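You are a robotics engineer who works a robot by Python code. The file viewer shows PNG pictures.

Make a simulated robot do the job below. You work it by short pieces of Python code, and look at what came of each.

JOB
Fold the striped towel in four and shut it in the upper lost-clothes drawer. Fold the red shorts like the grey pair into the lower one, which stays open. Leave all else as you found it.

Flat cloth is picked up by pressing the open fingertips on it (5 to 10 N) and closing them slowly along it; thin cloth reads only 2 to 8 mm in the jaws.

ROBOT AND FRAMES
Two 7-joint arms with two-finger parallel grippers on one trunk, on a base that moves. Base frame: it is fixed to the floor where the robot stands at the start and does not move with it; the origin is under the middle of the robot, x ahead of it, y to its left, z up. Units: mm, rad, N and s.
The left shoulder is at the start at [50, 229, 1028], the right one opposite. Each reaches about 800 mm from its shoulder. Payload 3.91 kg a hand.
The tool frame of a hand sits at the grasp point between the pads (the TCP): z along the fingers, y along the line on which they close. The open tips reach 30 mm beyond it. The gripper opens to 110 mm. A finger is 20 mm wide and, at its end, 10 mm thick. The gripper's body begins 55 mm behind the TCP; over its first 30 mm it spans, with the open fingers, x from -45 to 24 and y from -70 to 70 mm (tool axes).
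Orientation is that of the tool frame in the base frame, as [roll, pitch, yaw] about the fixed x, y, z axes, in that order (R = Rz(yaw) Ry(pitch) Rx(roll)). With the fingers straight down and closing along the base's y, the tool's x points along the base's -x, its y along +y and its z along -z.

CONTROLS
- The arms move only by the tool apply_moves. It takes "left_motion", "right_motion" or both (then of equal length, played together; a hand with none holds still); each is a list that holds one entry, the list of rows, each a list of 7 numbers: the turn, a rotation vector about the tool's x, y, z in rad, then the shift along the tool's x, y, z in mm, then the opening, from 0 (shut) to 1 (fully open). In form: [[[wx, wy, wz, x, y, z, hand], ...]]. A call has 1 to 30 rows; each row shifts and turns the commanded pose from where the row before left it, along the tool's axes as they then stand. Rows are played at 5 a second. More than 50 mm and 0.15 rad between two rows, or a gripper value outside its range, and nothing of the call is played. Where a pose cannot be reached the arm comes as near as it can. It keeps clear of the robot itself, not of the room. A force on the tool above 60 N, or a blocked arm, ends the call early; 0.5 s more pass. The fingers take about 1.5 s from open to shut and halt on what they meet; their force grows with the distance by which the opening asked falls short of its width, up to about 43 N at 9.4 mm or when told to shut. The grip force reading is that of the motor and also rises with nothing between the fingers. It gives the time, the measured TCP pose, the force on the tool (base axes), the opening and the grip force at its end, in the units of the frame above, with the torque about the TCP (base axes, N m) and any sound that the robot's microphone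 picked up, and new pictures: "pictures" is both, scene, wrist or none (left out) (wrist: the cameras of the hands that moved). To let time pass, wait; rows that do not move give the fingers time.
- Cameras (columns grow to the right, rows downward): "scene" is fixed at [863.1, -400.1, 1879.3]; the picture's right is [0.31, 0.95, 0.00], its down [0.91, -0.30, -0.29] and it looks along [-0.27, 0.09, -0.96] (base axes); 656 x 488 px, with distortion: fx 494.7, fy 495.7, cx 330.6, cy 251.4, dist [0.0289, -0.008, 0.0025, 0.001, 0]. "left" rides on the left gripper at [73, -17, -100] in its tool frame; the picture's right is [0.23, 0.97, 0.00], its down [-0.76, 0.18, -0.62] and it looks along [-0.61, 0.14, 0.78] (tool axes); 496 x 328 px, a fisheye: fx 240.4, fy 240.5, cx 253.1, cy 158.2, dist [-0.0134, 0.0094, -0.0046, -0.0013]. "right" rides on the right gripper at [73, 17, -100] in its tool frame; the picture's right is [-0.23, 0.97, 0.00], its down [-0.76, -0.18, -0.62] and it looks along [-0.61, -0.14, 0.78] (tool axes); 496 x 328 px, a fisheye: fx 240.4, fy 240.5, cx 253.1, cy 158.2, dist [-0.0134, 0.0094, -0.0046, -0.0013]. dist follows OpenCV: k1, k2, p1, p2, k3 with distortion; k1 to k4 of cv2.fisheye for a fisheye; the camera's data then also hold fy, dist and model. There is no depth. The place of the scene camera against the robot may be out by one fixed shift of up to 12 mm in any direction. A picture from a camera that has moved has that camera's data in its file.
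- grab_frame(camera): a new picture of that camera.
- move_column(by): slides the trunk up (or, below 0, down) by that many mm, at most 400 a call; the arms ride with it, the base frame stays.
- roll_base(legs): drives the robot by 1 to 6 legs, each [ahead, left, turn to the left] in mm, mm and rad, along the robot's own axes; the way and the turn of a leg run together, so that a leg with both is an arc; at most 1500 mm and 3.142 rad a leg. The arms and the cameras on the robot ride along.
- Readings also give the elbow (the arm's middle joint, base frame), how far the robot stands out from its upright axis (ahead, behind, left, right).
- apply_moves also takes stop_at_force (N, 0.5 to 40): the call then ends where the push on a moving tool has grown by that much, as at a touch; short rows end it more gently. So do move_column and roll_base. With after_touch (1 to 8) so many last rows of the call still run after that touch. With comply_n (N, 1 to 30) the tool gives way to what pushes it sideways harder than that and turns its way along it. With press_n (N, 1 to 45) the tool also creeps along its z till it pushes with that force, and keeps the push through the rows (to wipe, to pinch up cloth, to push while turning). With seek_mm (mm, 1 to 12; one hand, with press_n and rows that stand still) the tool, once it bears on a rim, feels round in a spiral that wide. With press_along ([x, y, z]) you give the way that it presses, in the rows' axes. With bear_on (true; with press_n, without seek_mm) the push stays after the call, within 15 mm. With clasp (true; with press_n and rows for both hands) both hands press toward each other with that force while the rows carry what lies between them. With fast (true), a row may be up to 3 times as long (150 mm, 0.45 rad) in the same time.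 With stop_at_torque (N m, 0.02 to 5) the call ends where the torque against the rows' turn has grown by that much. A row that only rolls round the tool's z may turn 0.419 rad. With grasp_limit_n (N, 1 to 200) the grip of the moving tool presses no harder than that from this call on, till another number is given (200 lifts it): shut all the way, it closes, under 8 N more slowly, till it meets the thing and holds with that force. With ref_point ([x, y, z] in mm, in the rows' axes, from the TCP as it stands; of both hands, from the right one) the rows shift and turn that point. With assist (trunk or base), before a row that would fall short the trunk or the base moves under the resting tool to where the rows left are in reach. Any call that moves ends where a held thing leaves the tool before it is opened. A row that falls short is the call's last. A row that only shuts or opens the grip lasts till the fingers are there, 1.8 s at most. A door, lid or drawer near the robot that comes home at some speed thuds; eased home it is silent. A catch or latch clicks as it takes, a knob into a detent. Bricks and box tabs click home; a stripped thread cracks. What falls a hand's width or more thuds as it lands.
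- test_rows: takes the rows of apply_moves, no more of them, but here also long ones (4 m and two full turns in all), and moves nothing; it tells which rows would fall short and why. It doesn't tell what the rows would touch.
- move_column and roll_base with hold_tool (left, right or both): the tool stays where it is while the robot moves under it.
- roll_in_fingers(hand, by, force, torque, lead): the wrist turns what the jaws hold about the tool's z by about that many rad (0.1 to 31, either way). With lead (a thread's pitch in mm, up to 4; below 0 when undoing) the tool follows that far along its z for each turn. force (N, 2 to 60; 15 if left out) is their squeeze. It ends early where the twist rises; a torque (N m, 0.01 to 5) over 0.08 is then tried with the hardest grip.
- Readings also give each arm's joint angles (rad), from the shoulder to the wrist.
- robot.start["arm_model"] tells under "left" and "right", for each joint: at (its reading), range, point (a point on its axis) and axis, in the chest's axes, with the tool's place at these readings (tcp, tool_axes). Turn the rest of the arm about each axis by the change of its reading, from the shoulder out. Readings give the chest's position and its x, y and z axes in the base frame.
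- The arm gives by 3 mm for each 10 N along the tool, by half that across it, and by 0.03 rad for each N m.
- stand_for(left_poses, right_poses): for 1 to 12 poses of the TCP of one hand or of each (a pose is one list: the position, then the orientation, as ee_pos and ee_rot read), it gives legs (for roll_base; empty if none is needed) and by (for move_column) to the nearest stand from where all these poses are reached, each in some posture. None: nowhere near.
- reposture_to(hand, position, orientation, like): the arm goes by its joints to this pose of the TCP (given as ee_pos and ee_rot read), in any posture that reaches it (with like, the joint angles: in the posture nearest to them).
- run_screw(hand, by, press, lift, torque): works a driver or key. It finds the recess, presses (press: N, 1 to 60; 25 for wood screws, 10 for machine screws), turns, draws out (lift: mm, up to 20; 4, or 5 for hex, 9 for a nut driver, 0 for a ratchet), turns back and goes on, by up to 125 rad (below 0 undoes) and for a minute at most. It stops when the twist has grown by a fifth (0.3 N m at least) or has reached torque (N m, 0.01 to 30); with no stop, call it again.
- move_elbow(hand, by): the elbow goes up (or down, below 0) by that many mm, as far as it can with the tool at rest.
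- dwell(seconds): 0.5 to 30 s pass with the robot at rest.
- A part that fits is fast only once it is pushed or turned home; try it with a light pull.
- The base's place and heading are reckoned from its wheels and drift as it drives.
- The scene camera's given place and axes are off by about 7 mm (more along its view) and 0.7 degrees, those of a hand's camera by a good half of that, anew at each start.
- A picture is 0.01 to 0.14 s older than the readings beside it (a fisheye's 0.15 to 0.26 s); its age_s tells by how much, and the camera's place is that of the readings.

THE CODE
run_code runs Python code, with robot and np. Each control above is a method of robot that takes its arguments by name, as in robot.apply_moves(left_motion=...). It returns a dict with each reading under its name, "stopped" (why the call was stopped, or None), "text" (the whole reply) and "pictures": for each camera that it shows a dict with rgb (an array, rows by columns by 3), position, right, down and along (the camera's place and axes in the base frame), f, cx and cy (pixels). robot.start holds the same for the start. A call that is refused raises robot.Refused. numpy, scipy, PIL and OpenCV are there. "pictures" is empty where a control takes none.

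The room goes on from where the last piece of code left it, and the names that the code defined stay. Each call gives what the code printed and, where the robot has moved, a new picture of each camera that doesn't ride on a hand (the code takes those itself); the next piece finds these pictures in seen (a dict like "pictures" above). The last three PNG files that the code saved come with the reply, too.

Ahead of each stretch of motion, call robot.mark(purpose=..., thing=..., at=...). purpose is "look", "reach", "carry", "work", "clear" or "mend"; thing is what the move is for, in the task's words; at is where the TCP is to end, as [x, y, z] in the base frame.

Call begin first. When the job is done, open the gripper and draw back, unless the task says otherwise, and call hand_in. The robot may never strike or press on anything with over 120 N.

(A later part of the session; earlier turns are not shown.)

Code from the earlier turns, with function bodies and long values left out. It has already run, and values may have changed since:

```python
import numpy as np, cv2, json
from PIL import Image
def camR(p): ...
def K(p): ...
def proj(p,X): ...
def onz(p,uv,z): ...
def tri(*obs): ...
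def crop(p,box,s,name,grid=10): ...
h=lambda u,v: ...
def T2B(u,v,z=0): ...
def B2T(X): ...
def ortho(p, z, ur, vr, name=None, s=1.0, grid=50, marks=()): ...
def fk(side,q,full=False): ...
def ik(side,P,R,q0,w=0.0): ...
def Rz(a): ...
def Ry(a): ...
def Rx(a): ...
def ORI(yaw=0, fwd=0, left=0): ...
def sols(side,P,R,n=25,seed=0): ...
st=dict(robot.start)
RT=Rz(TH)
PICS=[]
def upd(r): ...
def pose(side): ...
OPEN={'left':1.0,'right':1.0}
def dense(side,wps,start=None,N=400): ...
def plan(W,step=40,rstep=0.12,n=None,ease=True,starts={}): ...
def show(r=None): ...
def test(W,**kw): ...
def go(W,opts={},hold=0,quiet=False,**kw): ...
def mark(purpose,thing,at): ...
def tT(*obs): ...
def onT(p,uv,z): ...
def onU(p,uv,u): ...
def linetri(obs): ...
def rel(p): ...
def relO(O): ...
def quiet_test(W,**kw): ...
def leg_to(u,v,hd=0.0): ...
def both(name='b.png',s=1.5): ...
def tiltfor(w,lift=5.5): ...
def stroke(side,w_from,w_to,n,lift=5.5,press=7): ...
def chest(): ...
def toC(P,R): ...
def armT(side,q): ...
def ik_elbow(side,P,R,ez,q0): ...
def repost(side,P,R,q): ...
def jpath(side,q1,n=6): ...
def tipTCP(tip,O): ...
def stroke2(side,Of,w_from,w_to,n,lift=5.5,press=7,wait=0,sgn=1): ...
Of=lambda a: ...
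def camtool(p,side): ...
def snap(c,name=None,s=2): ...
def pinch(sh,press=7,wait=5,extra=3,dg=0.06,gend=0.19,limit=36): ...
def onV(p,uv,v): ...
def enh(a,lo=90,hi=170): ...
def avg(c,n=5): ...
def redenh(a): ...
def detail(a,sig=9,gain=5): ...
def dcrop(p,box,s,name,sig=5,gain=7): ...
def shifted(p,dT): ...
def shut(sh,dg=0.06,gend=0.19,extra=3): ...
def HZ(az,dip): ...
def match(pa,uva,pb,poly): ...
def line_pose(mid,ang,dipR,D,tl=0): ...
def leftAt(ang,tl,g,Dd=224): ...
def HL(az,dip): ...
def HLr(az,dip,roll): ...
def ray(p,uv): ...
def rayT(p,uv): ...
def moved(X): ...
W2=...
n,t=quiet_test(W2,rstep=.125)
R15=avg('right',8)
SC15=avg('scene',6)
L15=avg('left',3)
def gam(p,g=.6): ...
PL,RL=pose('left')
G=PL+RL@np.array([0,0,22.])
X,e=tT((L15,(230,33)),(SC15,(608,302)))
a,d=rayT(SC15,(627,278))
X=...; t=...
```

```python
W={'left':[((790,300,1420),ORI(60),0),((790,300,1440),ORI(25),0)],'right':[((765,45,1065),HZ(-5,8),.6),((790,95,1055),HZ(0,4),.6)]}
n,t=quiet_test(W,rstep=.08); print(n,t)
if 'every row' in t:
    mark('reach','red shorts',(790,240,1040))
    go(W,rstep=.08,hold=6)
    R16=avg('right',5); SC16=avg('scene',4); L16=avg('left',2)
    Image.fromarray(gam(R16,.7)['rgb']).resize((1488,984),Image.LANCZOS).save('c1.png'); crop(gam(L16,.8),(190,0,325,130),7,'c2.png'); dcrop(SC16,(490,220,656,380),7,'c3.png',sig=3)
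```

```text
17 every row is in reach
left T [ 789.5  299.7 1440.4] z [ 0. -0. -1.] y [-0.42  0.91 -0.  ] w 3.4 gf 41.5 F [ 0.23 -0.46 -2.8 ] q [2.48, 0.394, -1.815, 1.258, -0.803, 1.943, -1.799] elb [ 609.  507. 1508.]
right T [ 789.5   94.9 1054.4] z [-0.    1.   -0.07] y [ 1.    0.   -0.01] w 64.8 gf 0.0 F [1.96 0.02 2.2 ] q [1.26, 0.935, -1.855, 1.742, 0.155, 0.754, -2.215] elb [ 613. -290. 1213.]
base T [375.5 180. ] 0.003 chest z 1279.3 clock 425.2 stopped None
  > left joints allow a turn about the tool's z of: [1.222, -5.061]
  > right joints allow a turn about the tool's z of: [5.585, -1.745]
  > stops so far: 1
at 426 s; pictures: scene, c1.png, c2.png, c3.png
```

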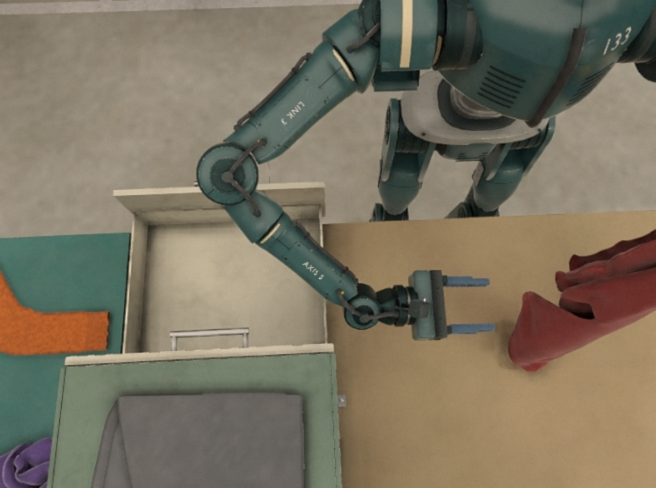

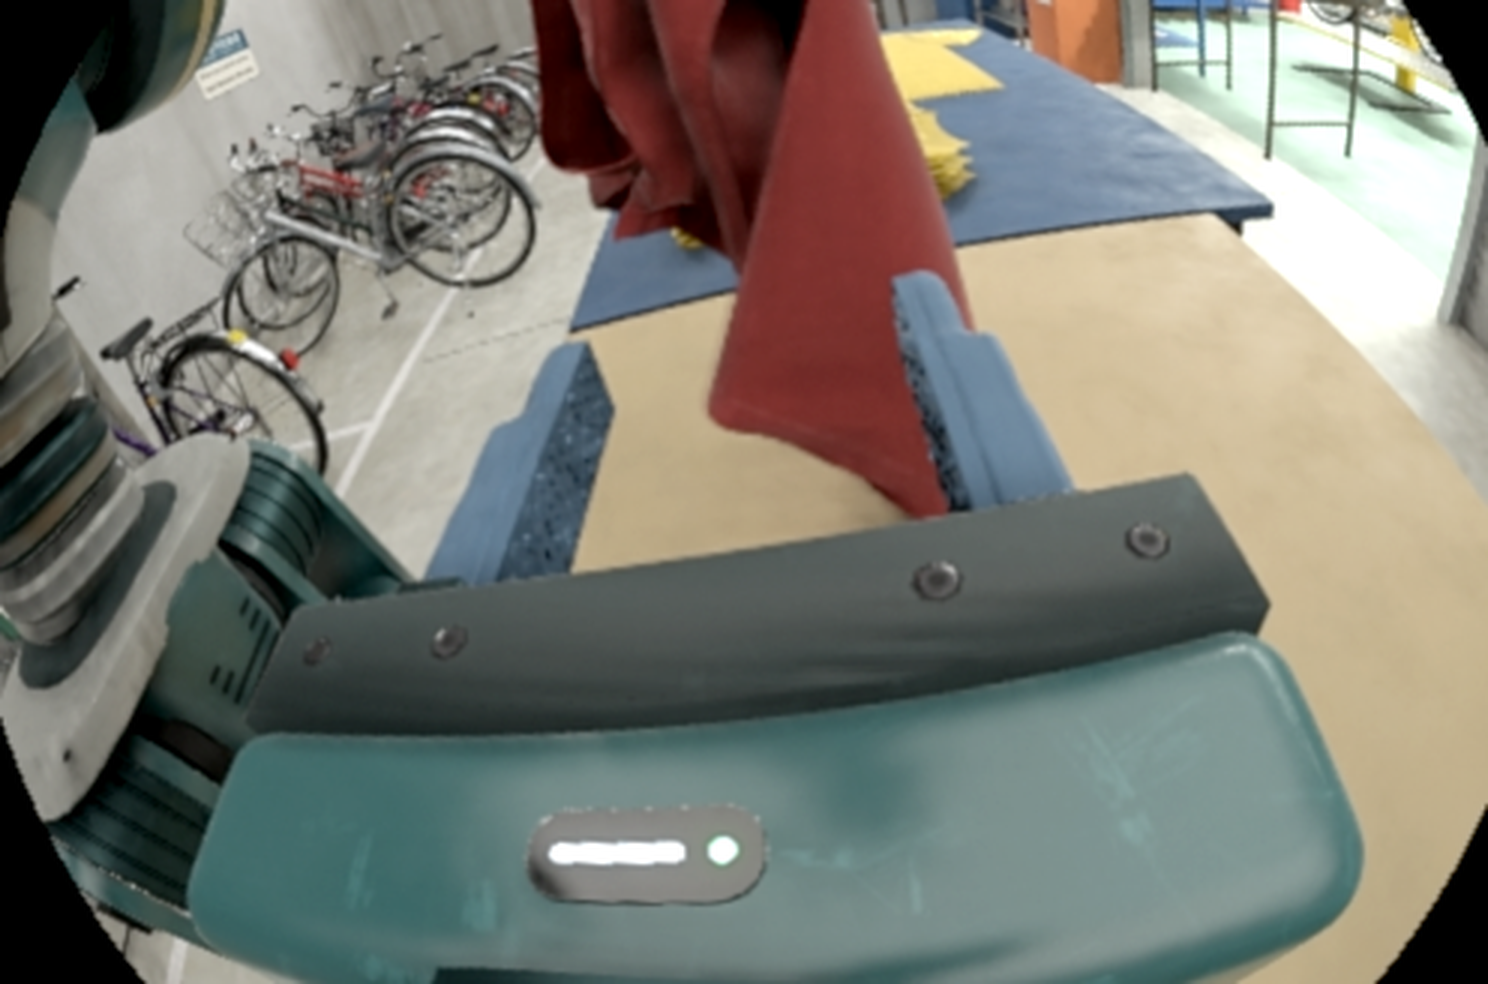

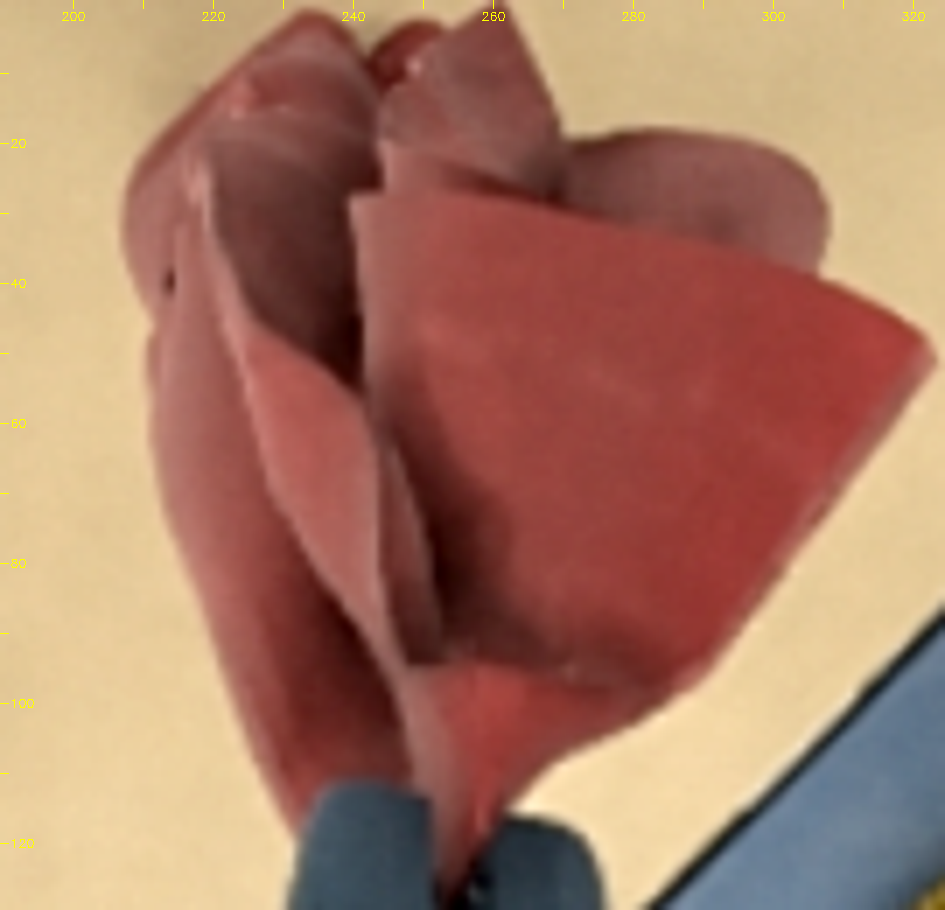

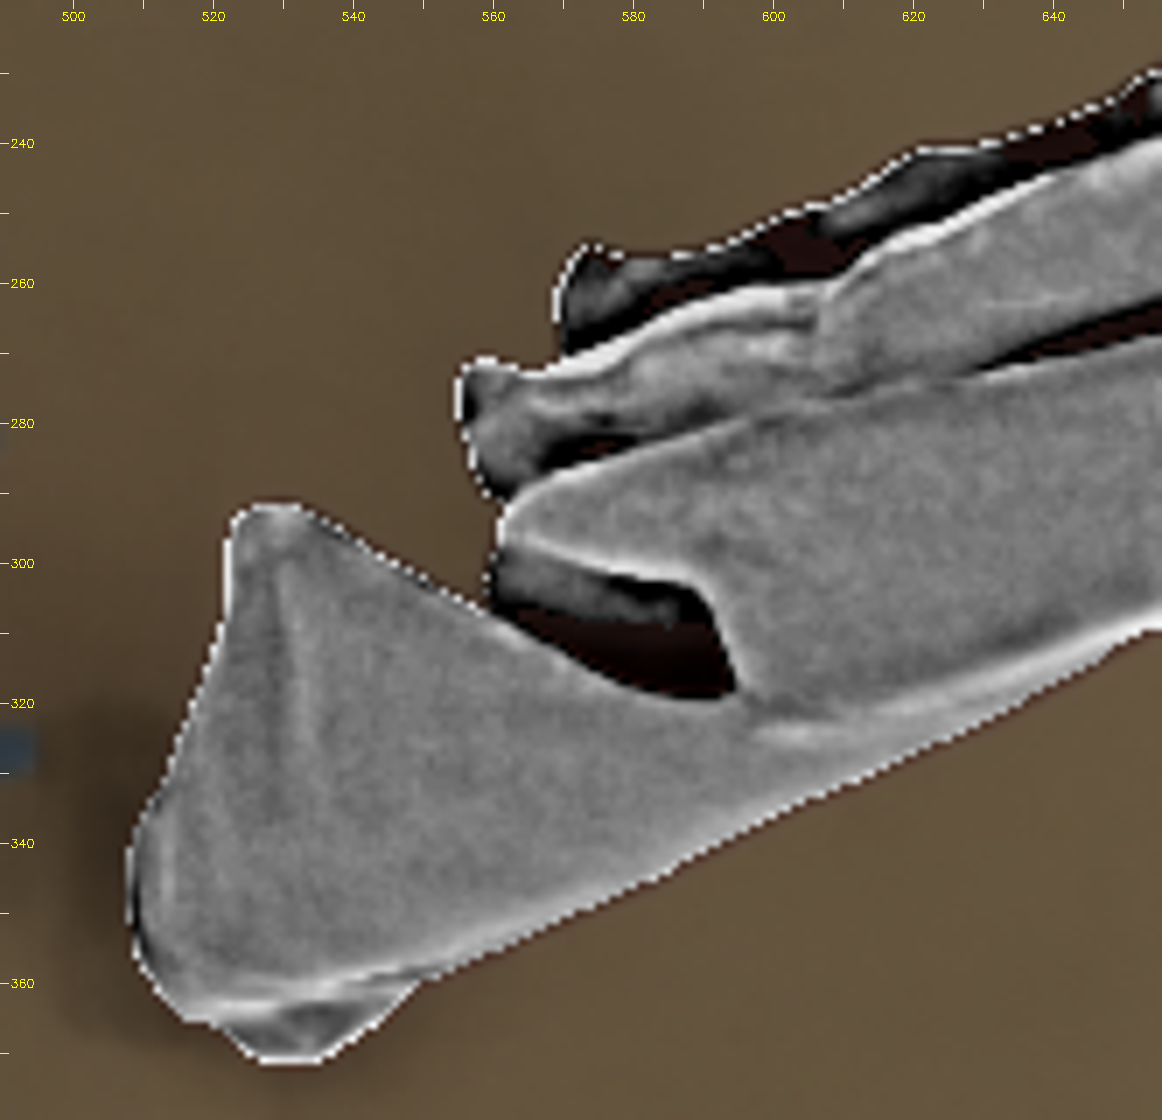

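```python
import time
print(pose('left')); print(pose('right'))
```

```text
(array([ 789.46,  299.73, 1440.4 ]), array([[-0.91, -0.42,  0.  ],
       [-0.42,  0.91, -0.  ],
       [-0.  , -0.  , -1.  ]]))
(array([ 789.51,   94.89, 1054.4 ]), array([[ 0.01,  1.  , -0.  ],
       [ 0.07,  0.  ,  1.  ],
       [ 1.  , -0.01, -0.07]]))
at 426 s; pictures: none, as the robot has not moved
```

```python
R17=avg('right',6); SC17=avg('scene',6); L17=avg('left',4)
dcrop(R17,(100,0,400,240),4,'a.png')
dcrop(SC17,(440,180,656,420),4,'b.png')
im=Image.fromarray(np.hstack([L17['rgb'],R17['rgb']])); im.resize((int(im.width*1.5),int(im.height*1.5)),Image.LANCZOS).save('c.png')
```

```text
at 426 s; pictures: a.png, b.png, c.png
```

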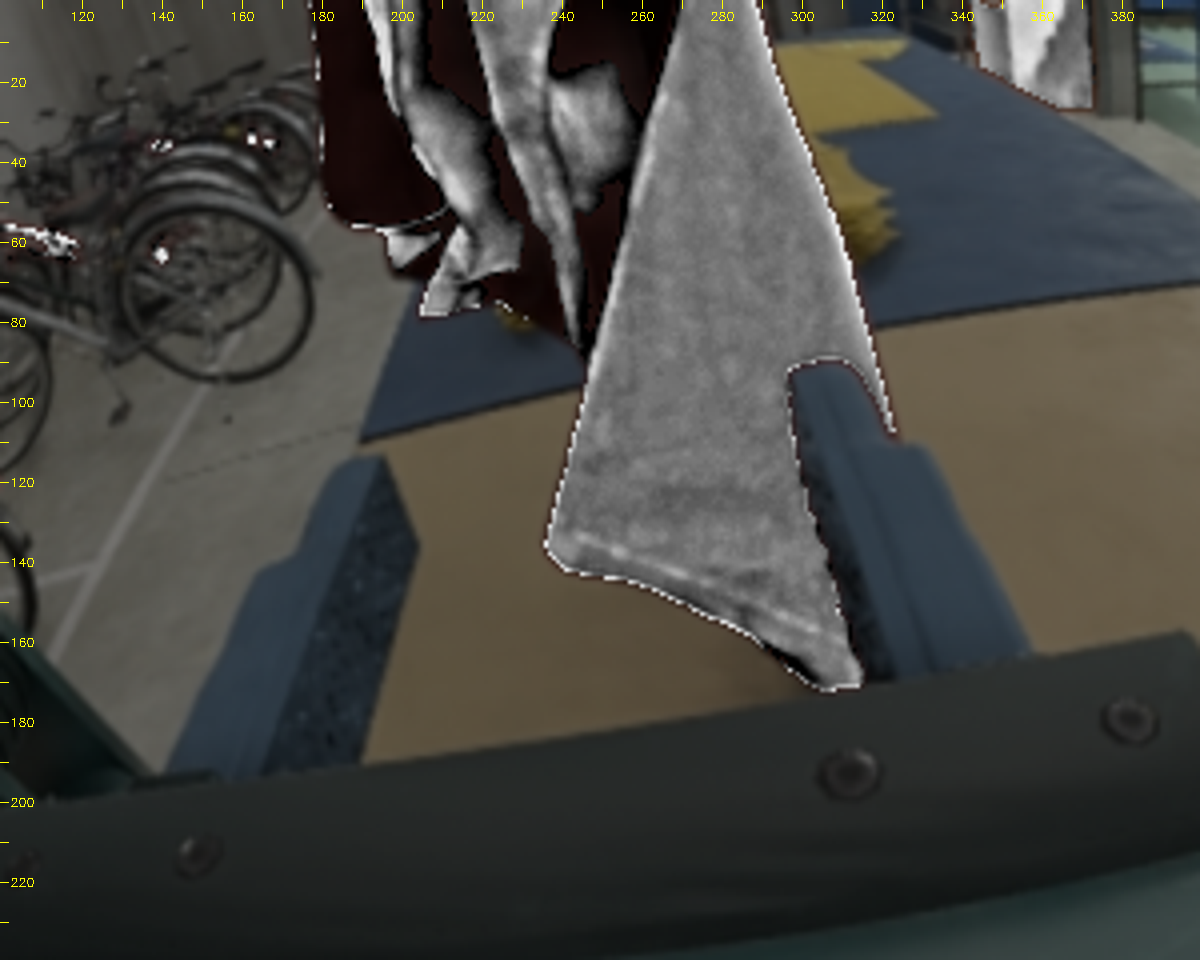

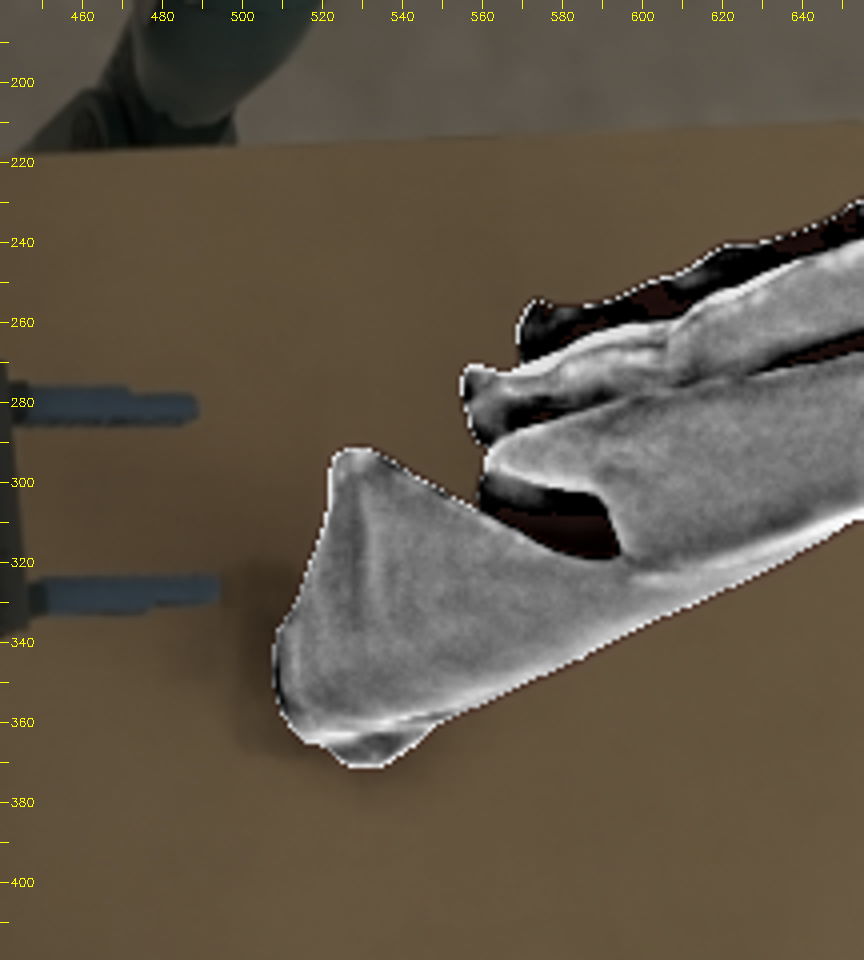

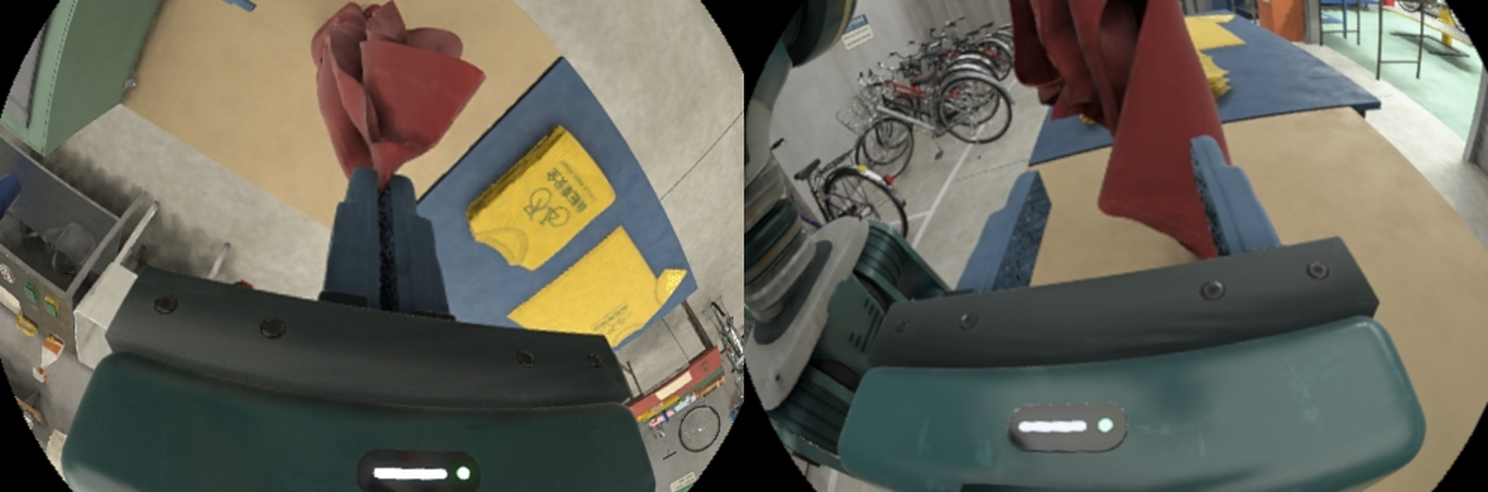

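```python
q=dict(R17); q['rgb']=gam(R17,0.6)['rgb'] if isinstance(gam(R17,0.6),dict) else gam(R17,0.6)
crop(q,(165,0,305,110),8,'a.png')
q=dict(SC17); g=gam(SC17,0.6); q['rgb']=g['rgb'] if isinstance(g,dict) else g
crop(q,(520,210,656,340),7,'b.png')
q=dict(L17); g=gam(L17,0.7); q['rgb']=g['rgb'] if isinstance(g,dict) else g
crop(q,(195,0,335,130),7,'c.png')
print(tT((R17,(207,77)),(SC17,(557,272))))
print(tT((R17,(184,52)),(SC17,(572,256))))
print(tT((R17,(245,88)),(SC17,(561,297))))
print(tT((R17,(238,138)),(SC17,(524,293))))
```

```text
(array([ 741.1,  242.1, 1042. ]), [1.7, 1.7])
(array([ 722.2,  256.1, 1074.8]), [2.0, 2.0])
(array([ 777.9,  256.1, 1010.7]), [3.1, 3.1])
(array([761.6, 205.8, 977. ]), [2.9, 2.9])
at 426 s; pictures: a.png, b.png, c.png
```

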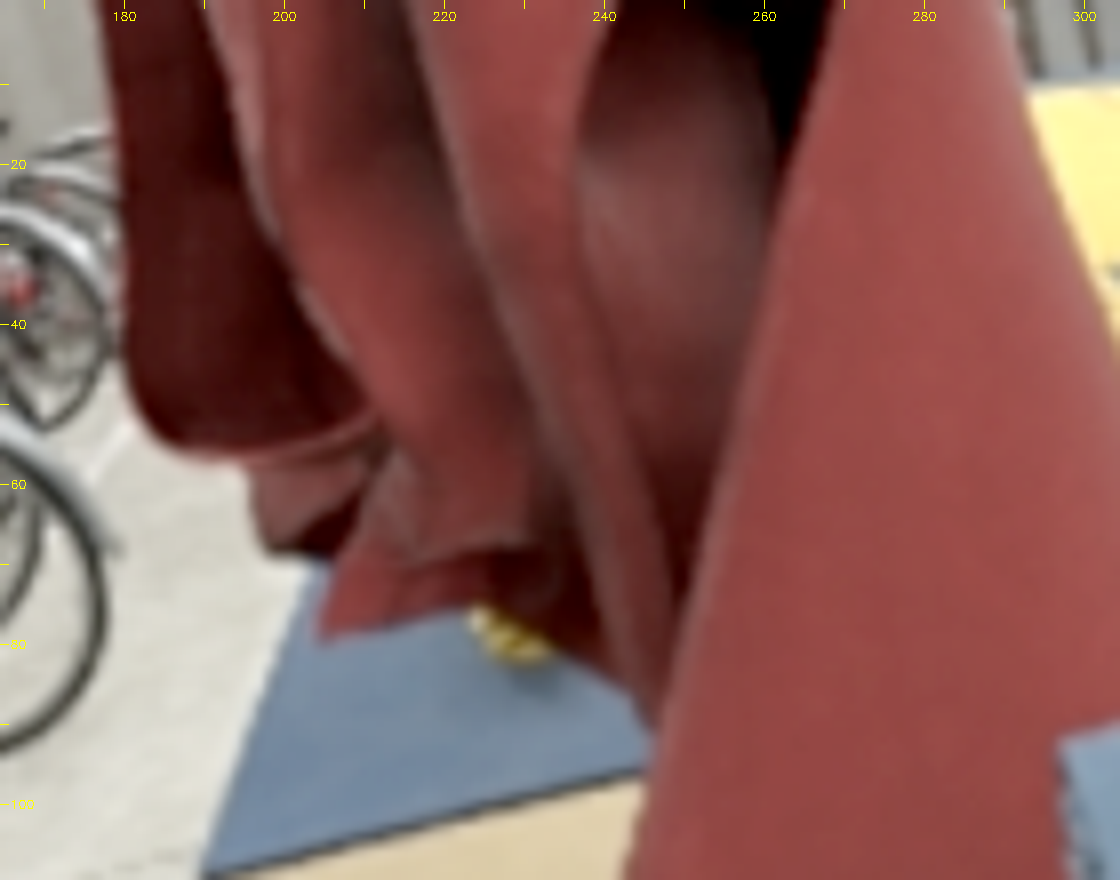

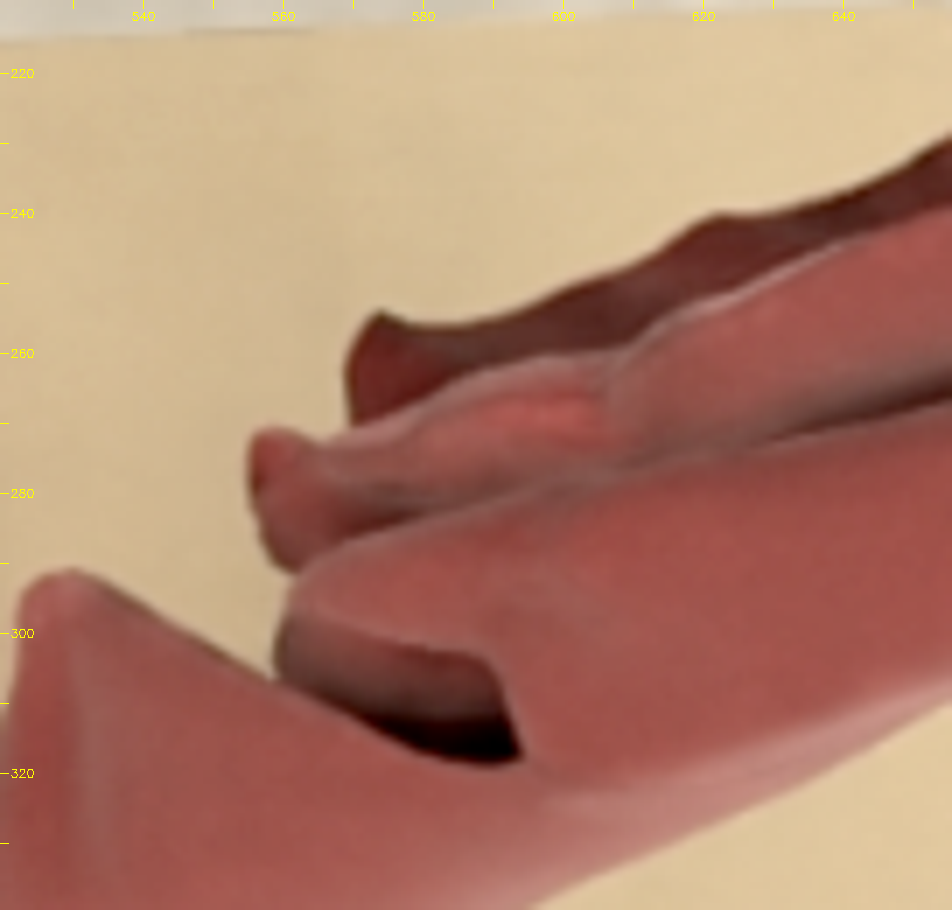

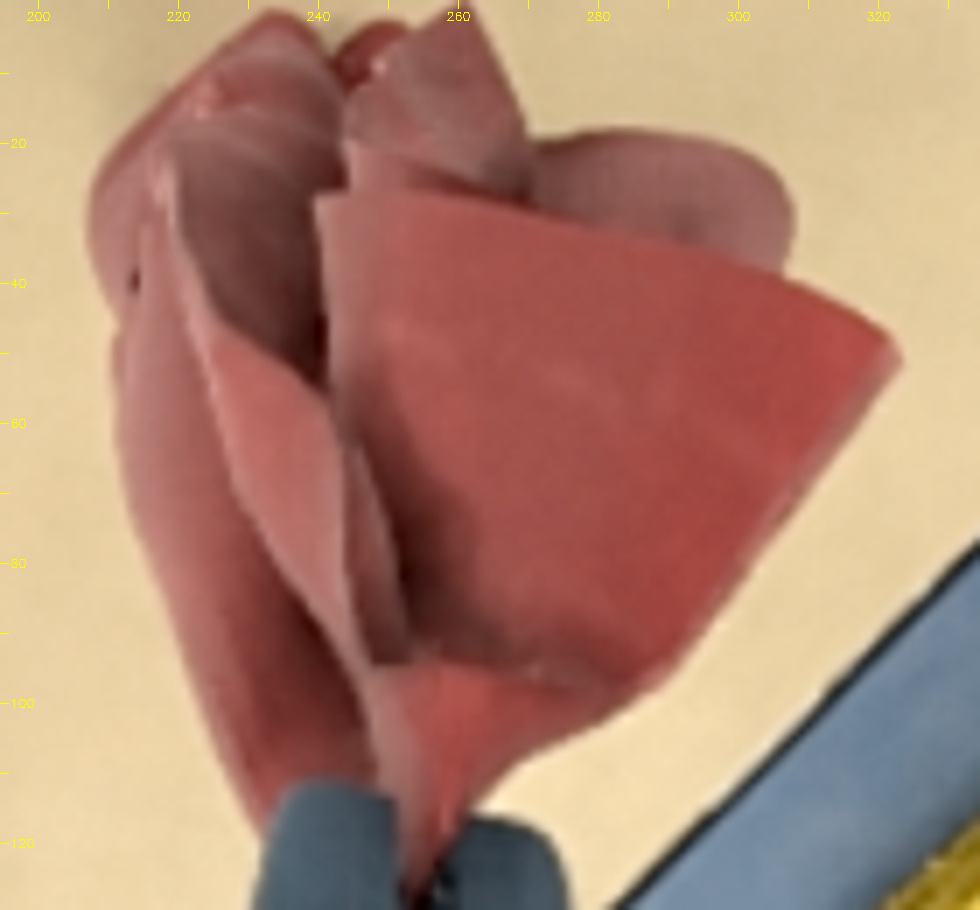

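```python
for nm,X in [('F3',(741,242,1042)),('F1',(722,256,1075)),('c',(778,256,1011)),('hem',(762,206,977))]:
    print(nm,np.round(proj(L17,RT@np.array(X,float)),1))
print('F2?',match(R17,(198,68),L17,[(270,20),(285,18),(300,22),(307,32)]))
print('F2b?',match(R17,(198,68),L17,[(244,20),(250,8),(262,0),(270,20)]))
print('bump',match(SC17,(622,241),L17,[(240,28),(290,35),(323,51),(290,97)]))
print('bump2',tT((SC17,(622,241)),(L17,(240,28))), tT((SC17,(622,241)),(L17,(323,51))))
print('front edge',match(SC17,(607,261),R17,[(191,0),(198,30),(211,48),(212,58)]))
print(st['left_joints'] if 'left_joints' in st else [k for k in st.keys()])
ortho(SC17,1100,(800,1200),(-600,-120),'a.png',2.0)
```

```text
F3 [[244.6  -1.2]]
F1 [[256.6  -4.4]]
c [[239.6  15.8]]
hem [[226.6  -3.3]]
F2? (array([ 703.1,  358.5, 1019.8]), [5.4, 5.4], (np.float64(299.6), np.float64(21.9)))
F2b? (array([ 725.,  269., 1047.]), [0.0, 0.0], (np.float64(260.8), np.float64(0.8)))
bump (array([ 758. ,  256.5, 1230.3]), [13.9, 13.9], (np.float64(240.0), np.float64(28.0)))
bump2 (array([ 758. ,  256.5, 1230.3]), [13.9, 13.9]) (array([699.2, 423.2, 997.7]), [34.4, 34.4])
front edge (array([ 733.7,  316.5, 1068.1]), [0.0, 0.0], (np.float64(205.6), np.float64(40.5)))
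['stopped', 'text', 'clock', 'left_ee_pos', 'left_ee_rot', 'left_contact_force', 'left_ft_torque', 'left_grip_width', 'left_grip_force', 'left_joint angles', 'left_elbow', 'right_ee_pos', 'right_ee_rot', 'right_contact_force', 'right_ft_torque', 'right_grip_width', 'right_grip_force', 'right_joint angles', 'right_elbow', 'trunk travel left (down, up)', 'robot x, y, heading', 'stands out', 'chest position', 'chest axes', 'pictures', 'arm_model', "right joints allow a turn about the tool's z of", 'left_mean force', 'right_mean force', "left joints allow a turn about the tool's z of", 'right_still pressing with', 'heard', 'stopped in row 14 (right hand)', 'stops so far', 'stopped in leg 1']
at 426 s; pictures: a.png
```

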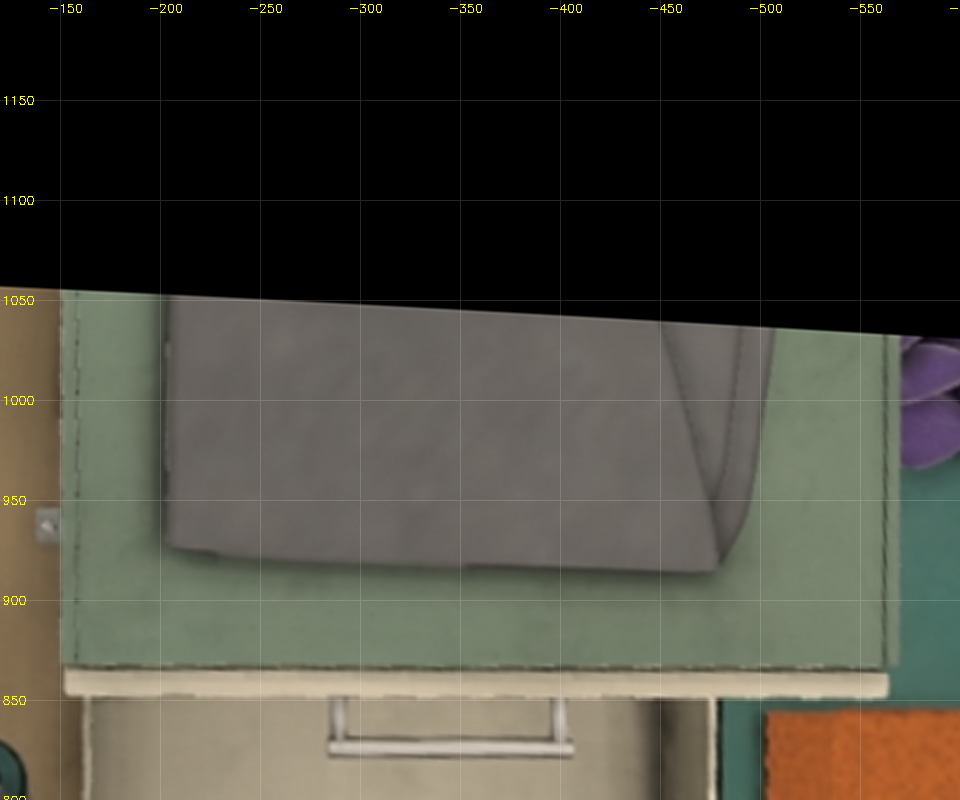

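```python
W={'left':[((835,300,1440),ORI(55),0)],'right':[((765,125,1075),HZ(-25,12),0.7)]}
print(quiet_test(W,step=12,rstep=0.07))
mark('reach','red shorts',(765,125,1075))
r=go(W,step=12,rstep=0.07,hold=6)
R18=avg('right',6); SC18=avg('scene',6); L18=avg('left',4)
def G(p,g=0.6):
    q=dict(p); x=gam(p,g); q['rgb']=x['rgb'] if isinstance(x,dict) else x; return q
crop(G(R18),(150,0,350,150),6,'a.png')
crop(G(SC18),(480,220,656,420),5,'b.png')
crop(G(L18,0.7),(185,0,345,130),6,'c.png')
```

```text
(10, 'every row is in reach')
left T [ 835.6  299.9 1439.4] z [ 0.  0. -1.] y [-0.82  0.58  0.  ] w 3.4 gf 40.8 F [ 0.16 -0.58 -2.3 ] q [2.463, 0.278, -1.948, 1.031, -0.791, 1.936, -1.454] elb [ 621.  473. 1509.]
right T [ 765.6  124.9 1075.4] z [ 0.41  0.89 -0.21] y [ 0.91 -0.42  0.  ] w 75.4 gf 0.1 F [1.97 0.74 2.  ] q [0.887, 1.047, -1.426, 2.215, 0.302, -0.073, -2.407] elb [ 561. -311. 1171.]
base T [375.5 180. ] 0.003 chest z 1278.2 clock 429.0 stopped None
  > left joints allow a turn about the tool's z of: [1.571, -4.712]
  > right joints allow a turn about the tool's z of: [6.283, -2.443]
  > stops so far: 1
at 431 s; pictures: scene, a.png, b.png, c.png
```

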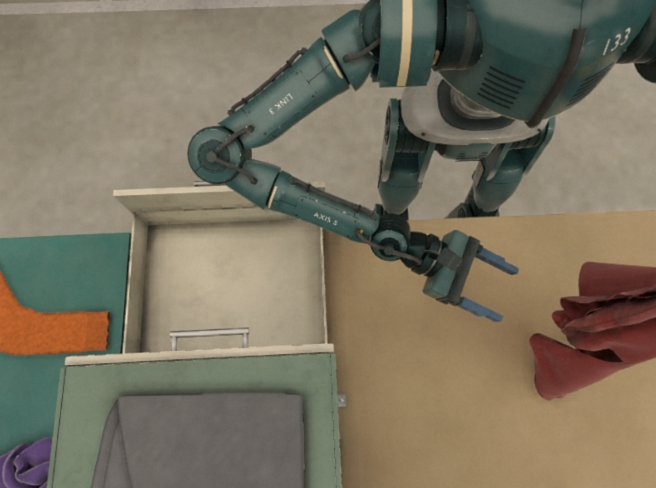

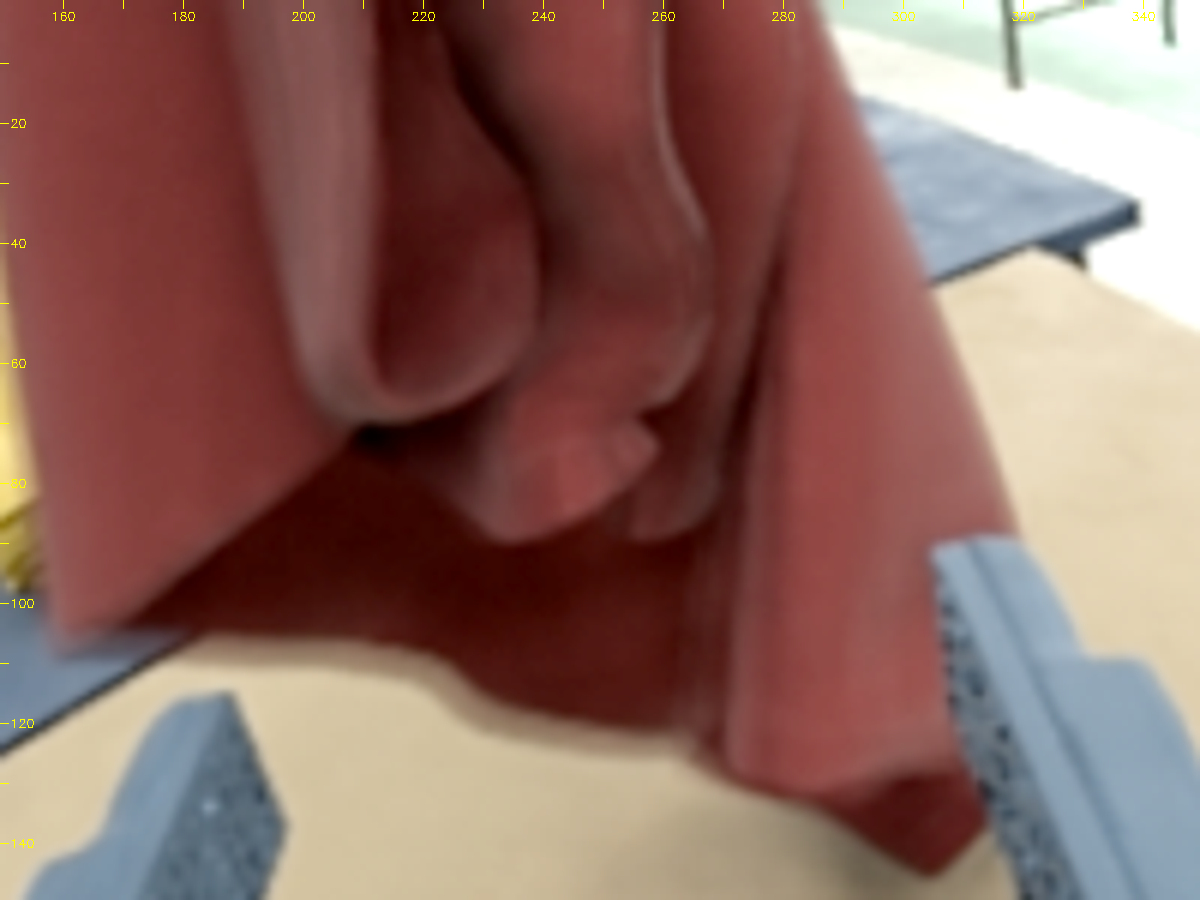

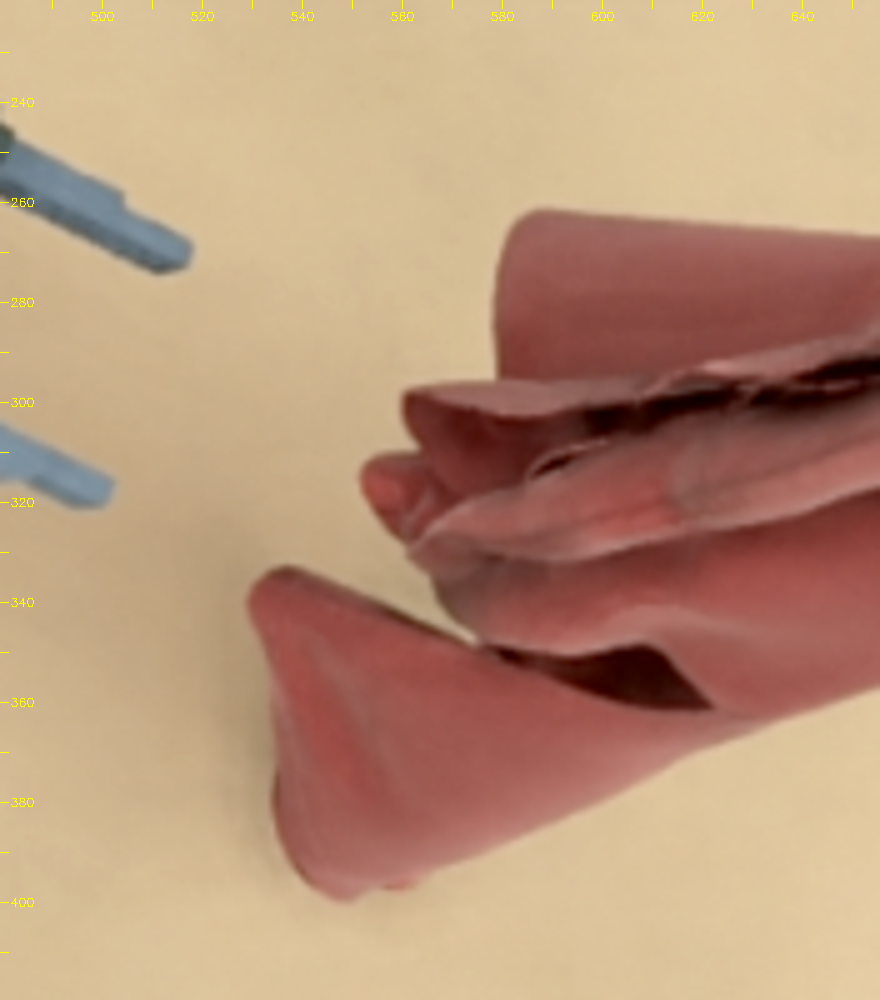

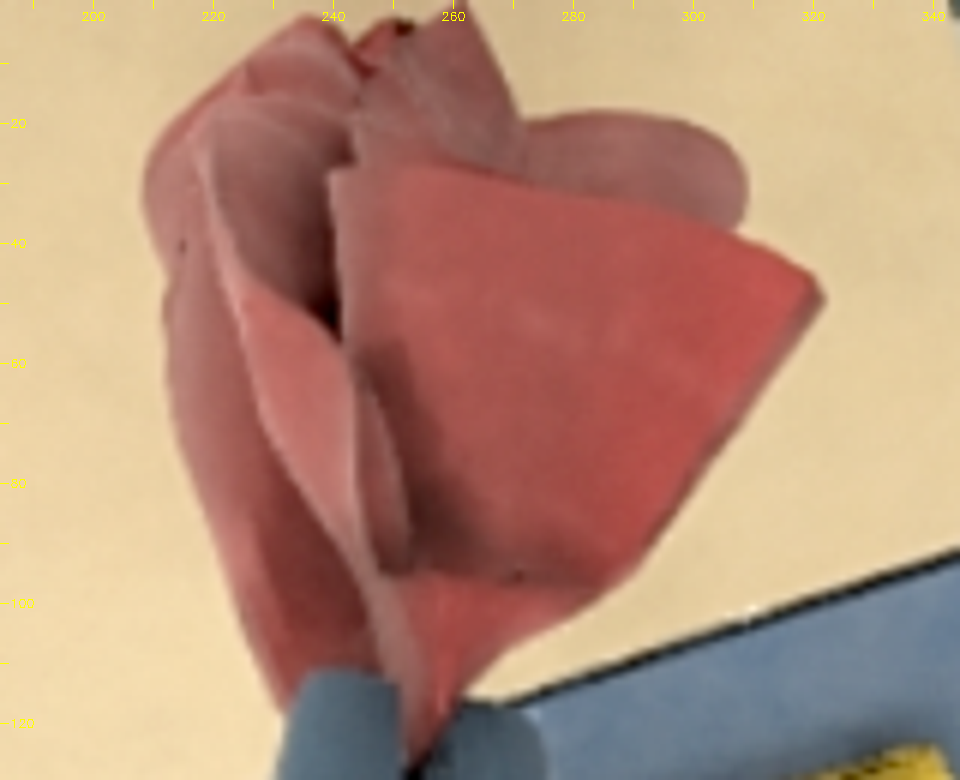

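```python
R18=avg('right',6); SC18=avg('scene',6); L18=avg('left',4)
crop(G(R18),(180,0,300,110),9,'a.png')
dcrop(R18,(180,0,300,110),9,'b.png',sig=4,gain=6)
dcrop(SC18,(530,270,656,370),8,'c.png',sig=4,gain=6)
```

```text
at 431 s; pictures: a.png, b.png, c.png
```

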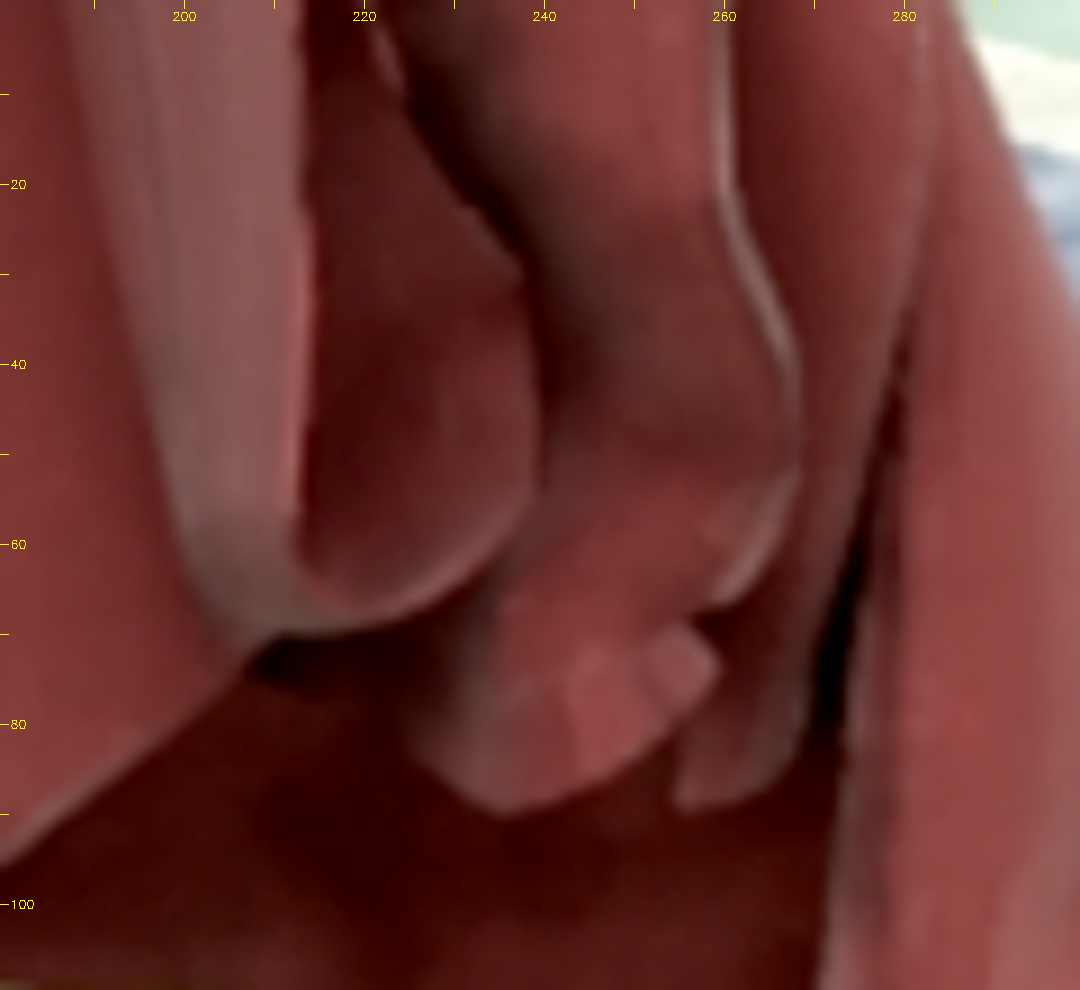

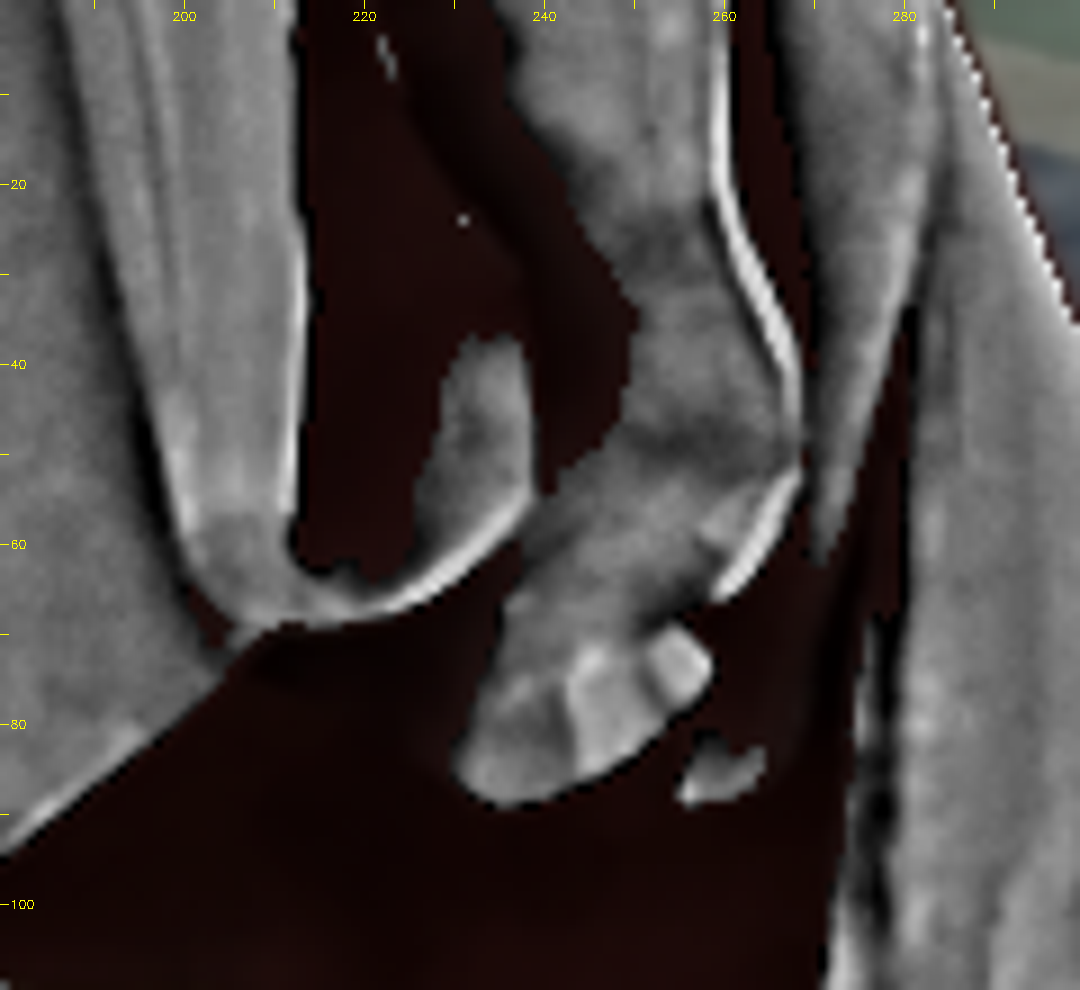

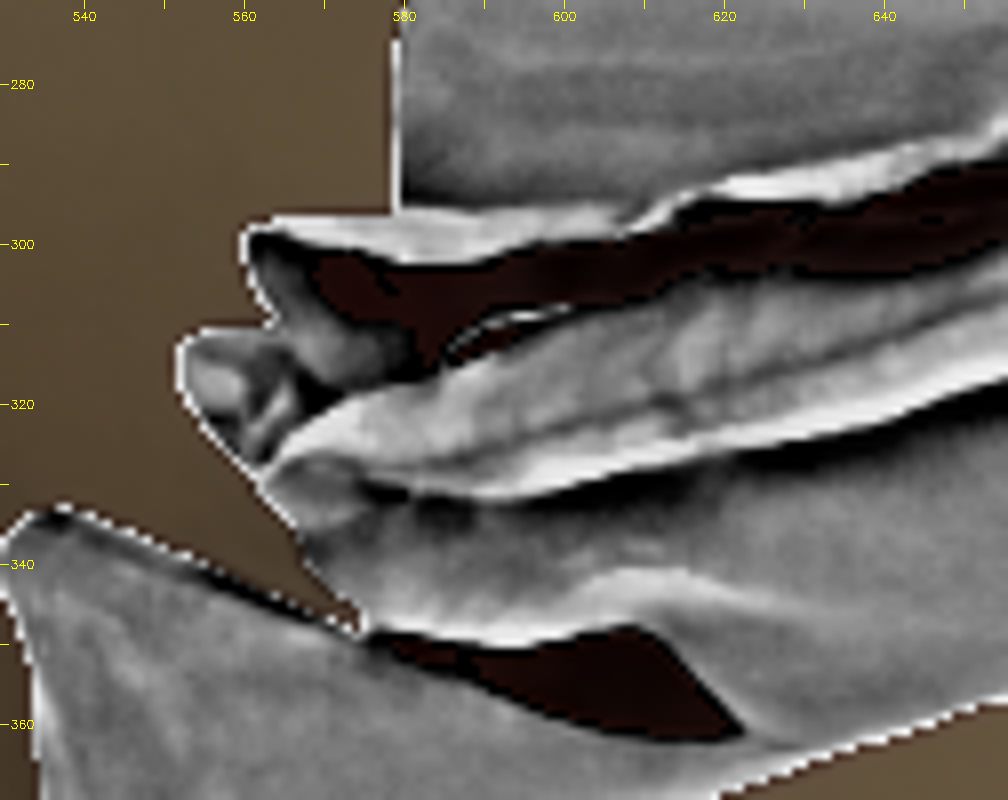

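```python
p0=dict(robot.start['pictures']['scene'])
ortho(p0,805,(500,1150),(-150,650),'a.png',1.4)
print(len(PICS))
print('U bottom',tT((R18,(216,67)),(SC18,(561,299))))
print('B bottom',tT((R18,(236,88)),(SC18,(552,314))))
print('U arm',match(R18,(238,30),SC18,[(565,310),(580,316),(585,314),(592,309),(603,308)]))
print('U arm2',match(R18,(238,54),SC18,[(561,303),(565,310),(572,317),(580,316)]))
print('U arm3',match(R18,(222,5),SC18,[(580,316),(585,314),(592,309),(603,308),(620,303),(650,300)]))
print('edge',match(R18,(267,50),SC18,[(561,330),(570,330),(590,331),(620,327)]))
print('edge',match(R18,(260,10),SC18,[(561,330),(570,330),(590,331),(620,327)]))
print('left edge',match(R18,(213,30),SC18,[(561,299),(580,302),(600,299),(620,294)]))
print('c',match(R18,(256,88),SC18,[(561,330),(567,336),(575,347)]))
```

```text
484
U bottom (array([ 790. ,  229.9, 1069.2]), [5.2, 5.2])
B bottom (array([ 805.3,  228.6, 1036.8]), [9.8, 9.8])
U arm (array([ 822.8,  253.6, 1088. ]), [0.0, 0.0], (np.float64(586.1), np.float64(313.2)))
U arm2 (array([ 805.9,  223.2, 1077.7]), [0.0, 0.0], (np.float64(562.0), np.float64(304.8)))
U arm3 (array([ 819.5,  268.1, 1114.8]), [0.0, 0.0], (np.float64(603.7), np.float64(307.8)))
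edge (array([ 845.4,  247.6, 1057.3]), [0.0, 0.0], (np.float64(575.9), np.float64(330.3)))
edge (array([ 851.5,  255.3, 1099.7]), [0.0, 0.0], (np.float64(594.7), np.float64(330.4)))
left edge (array([ 802.8,  268.2, 1093.3]), [0.0, 0.0], (np.float64(594.4), np.float64(299.8)))
c (array([ 831.7,  250.7, 1010.9]), [8.3, 8.3], (np.float64(561.0), np.float64(330.0)))
at 431 s; pictures: a.png
```

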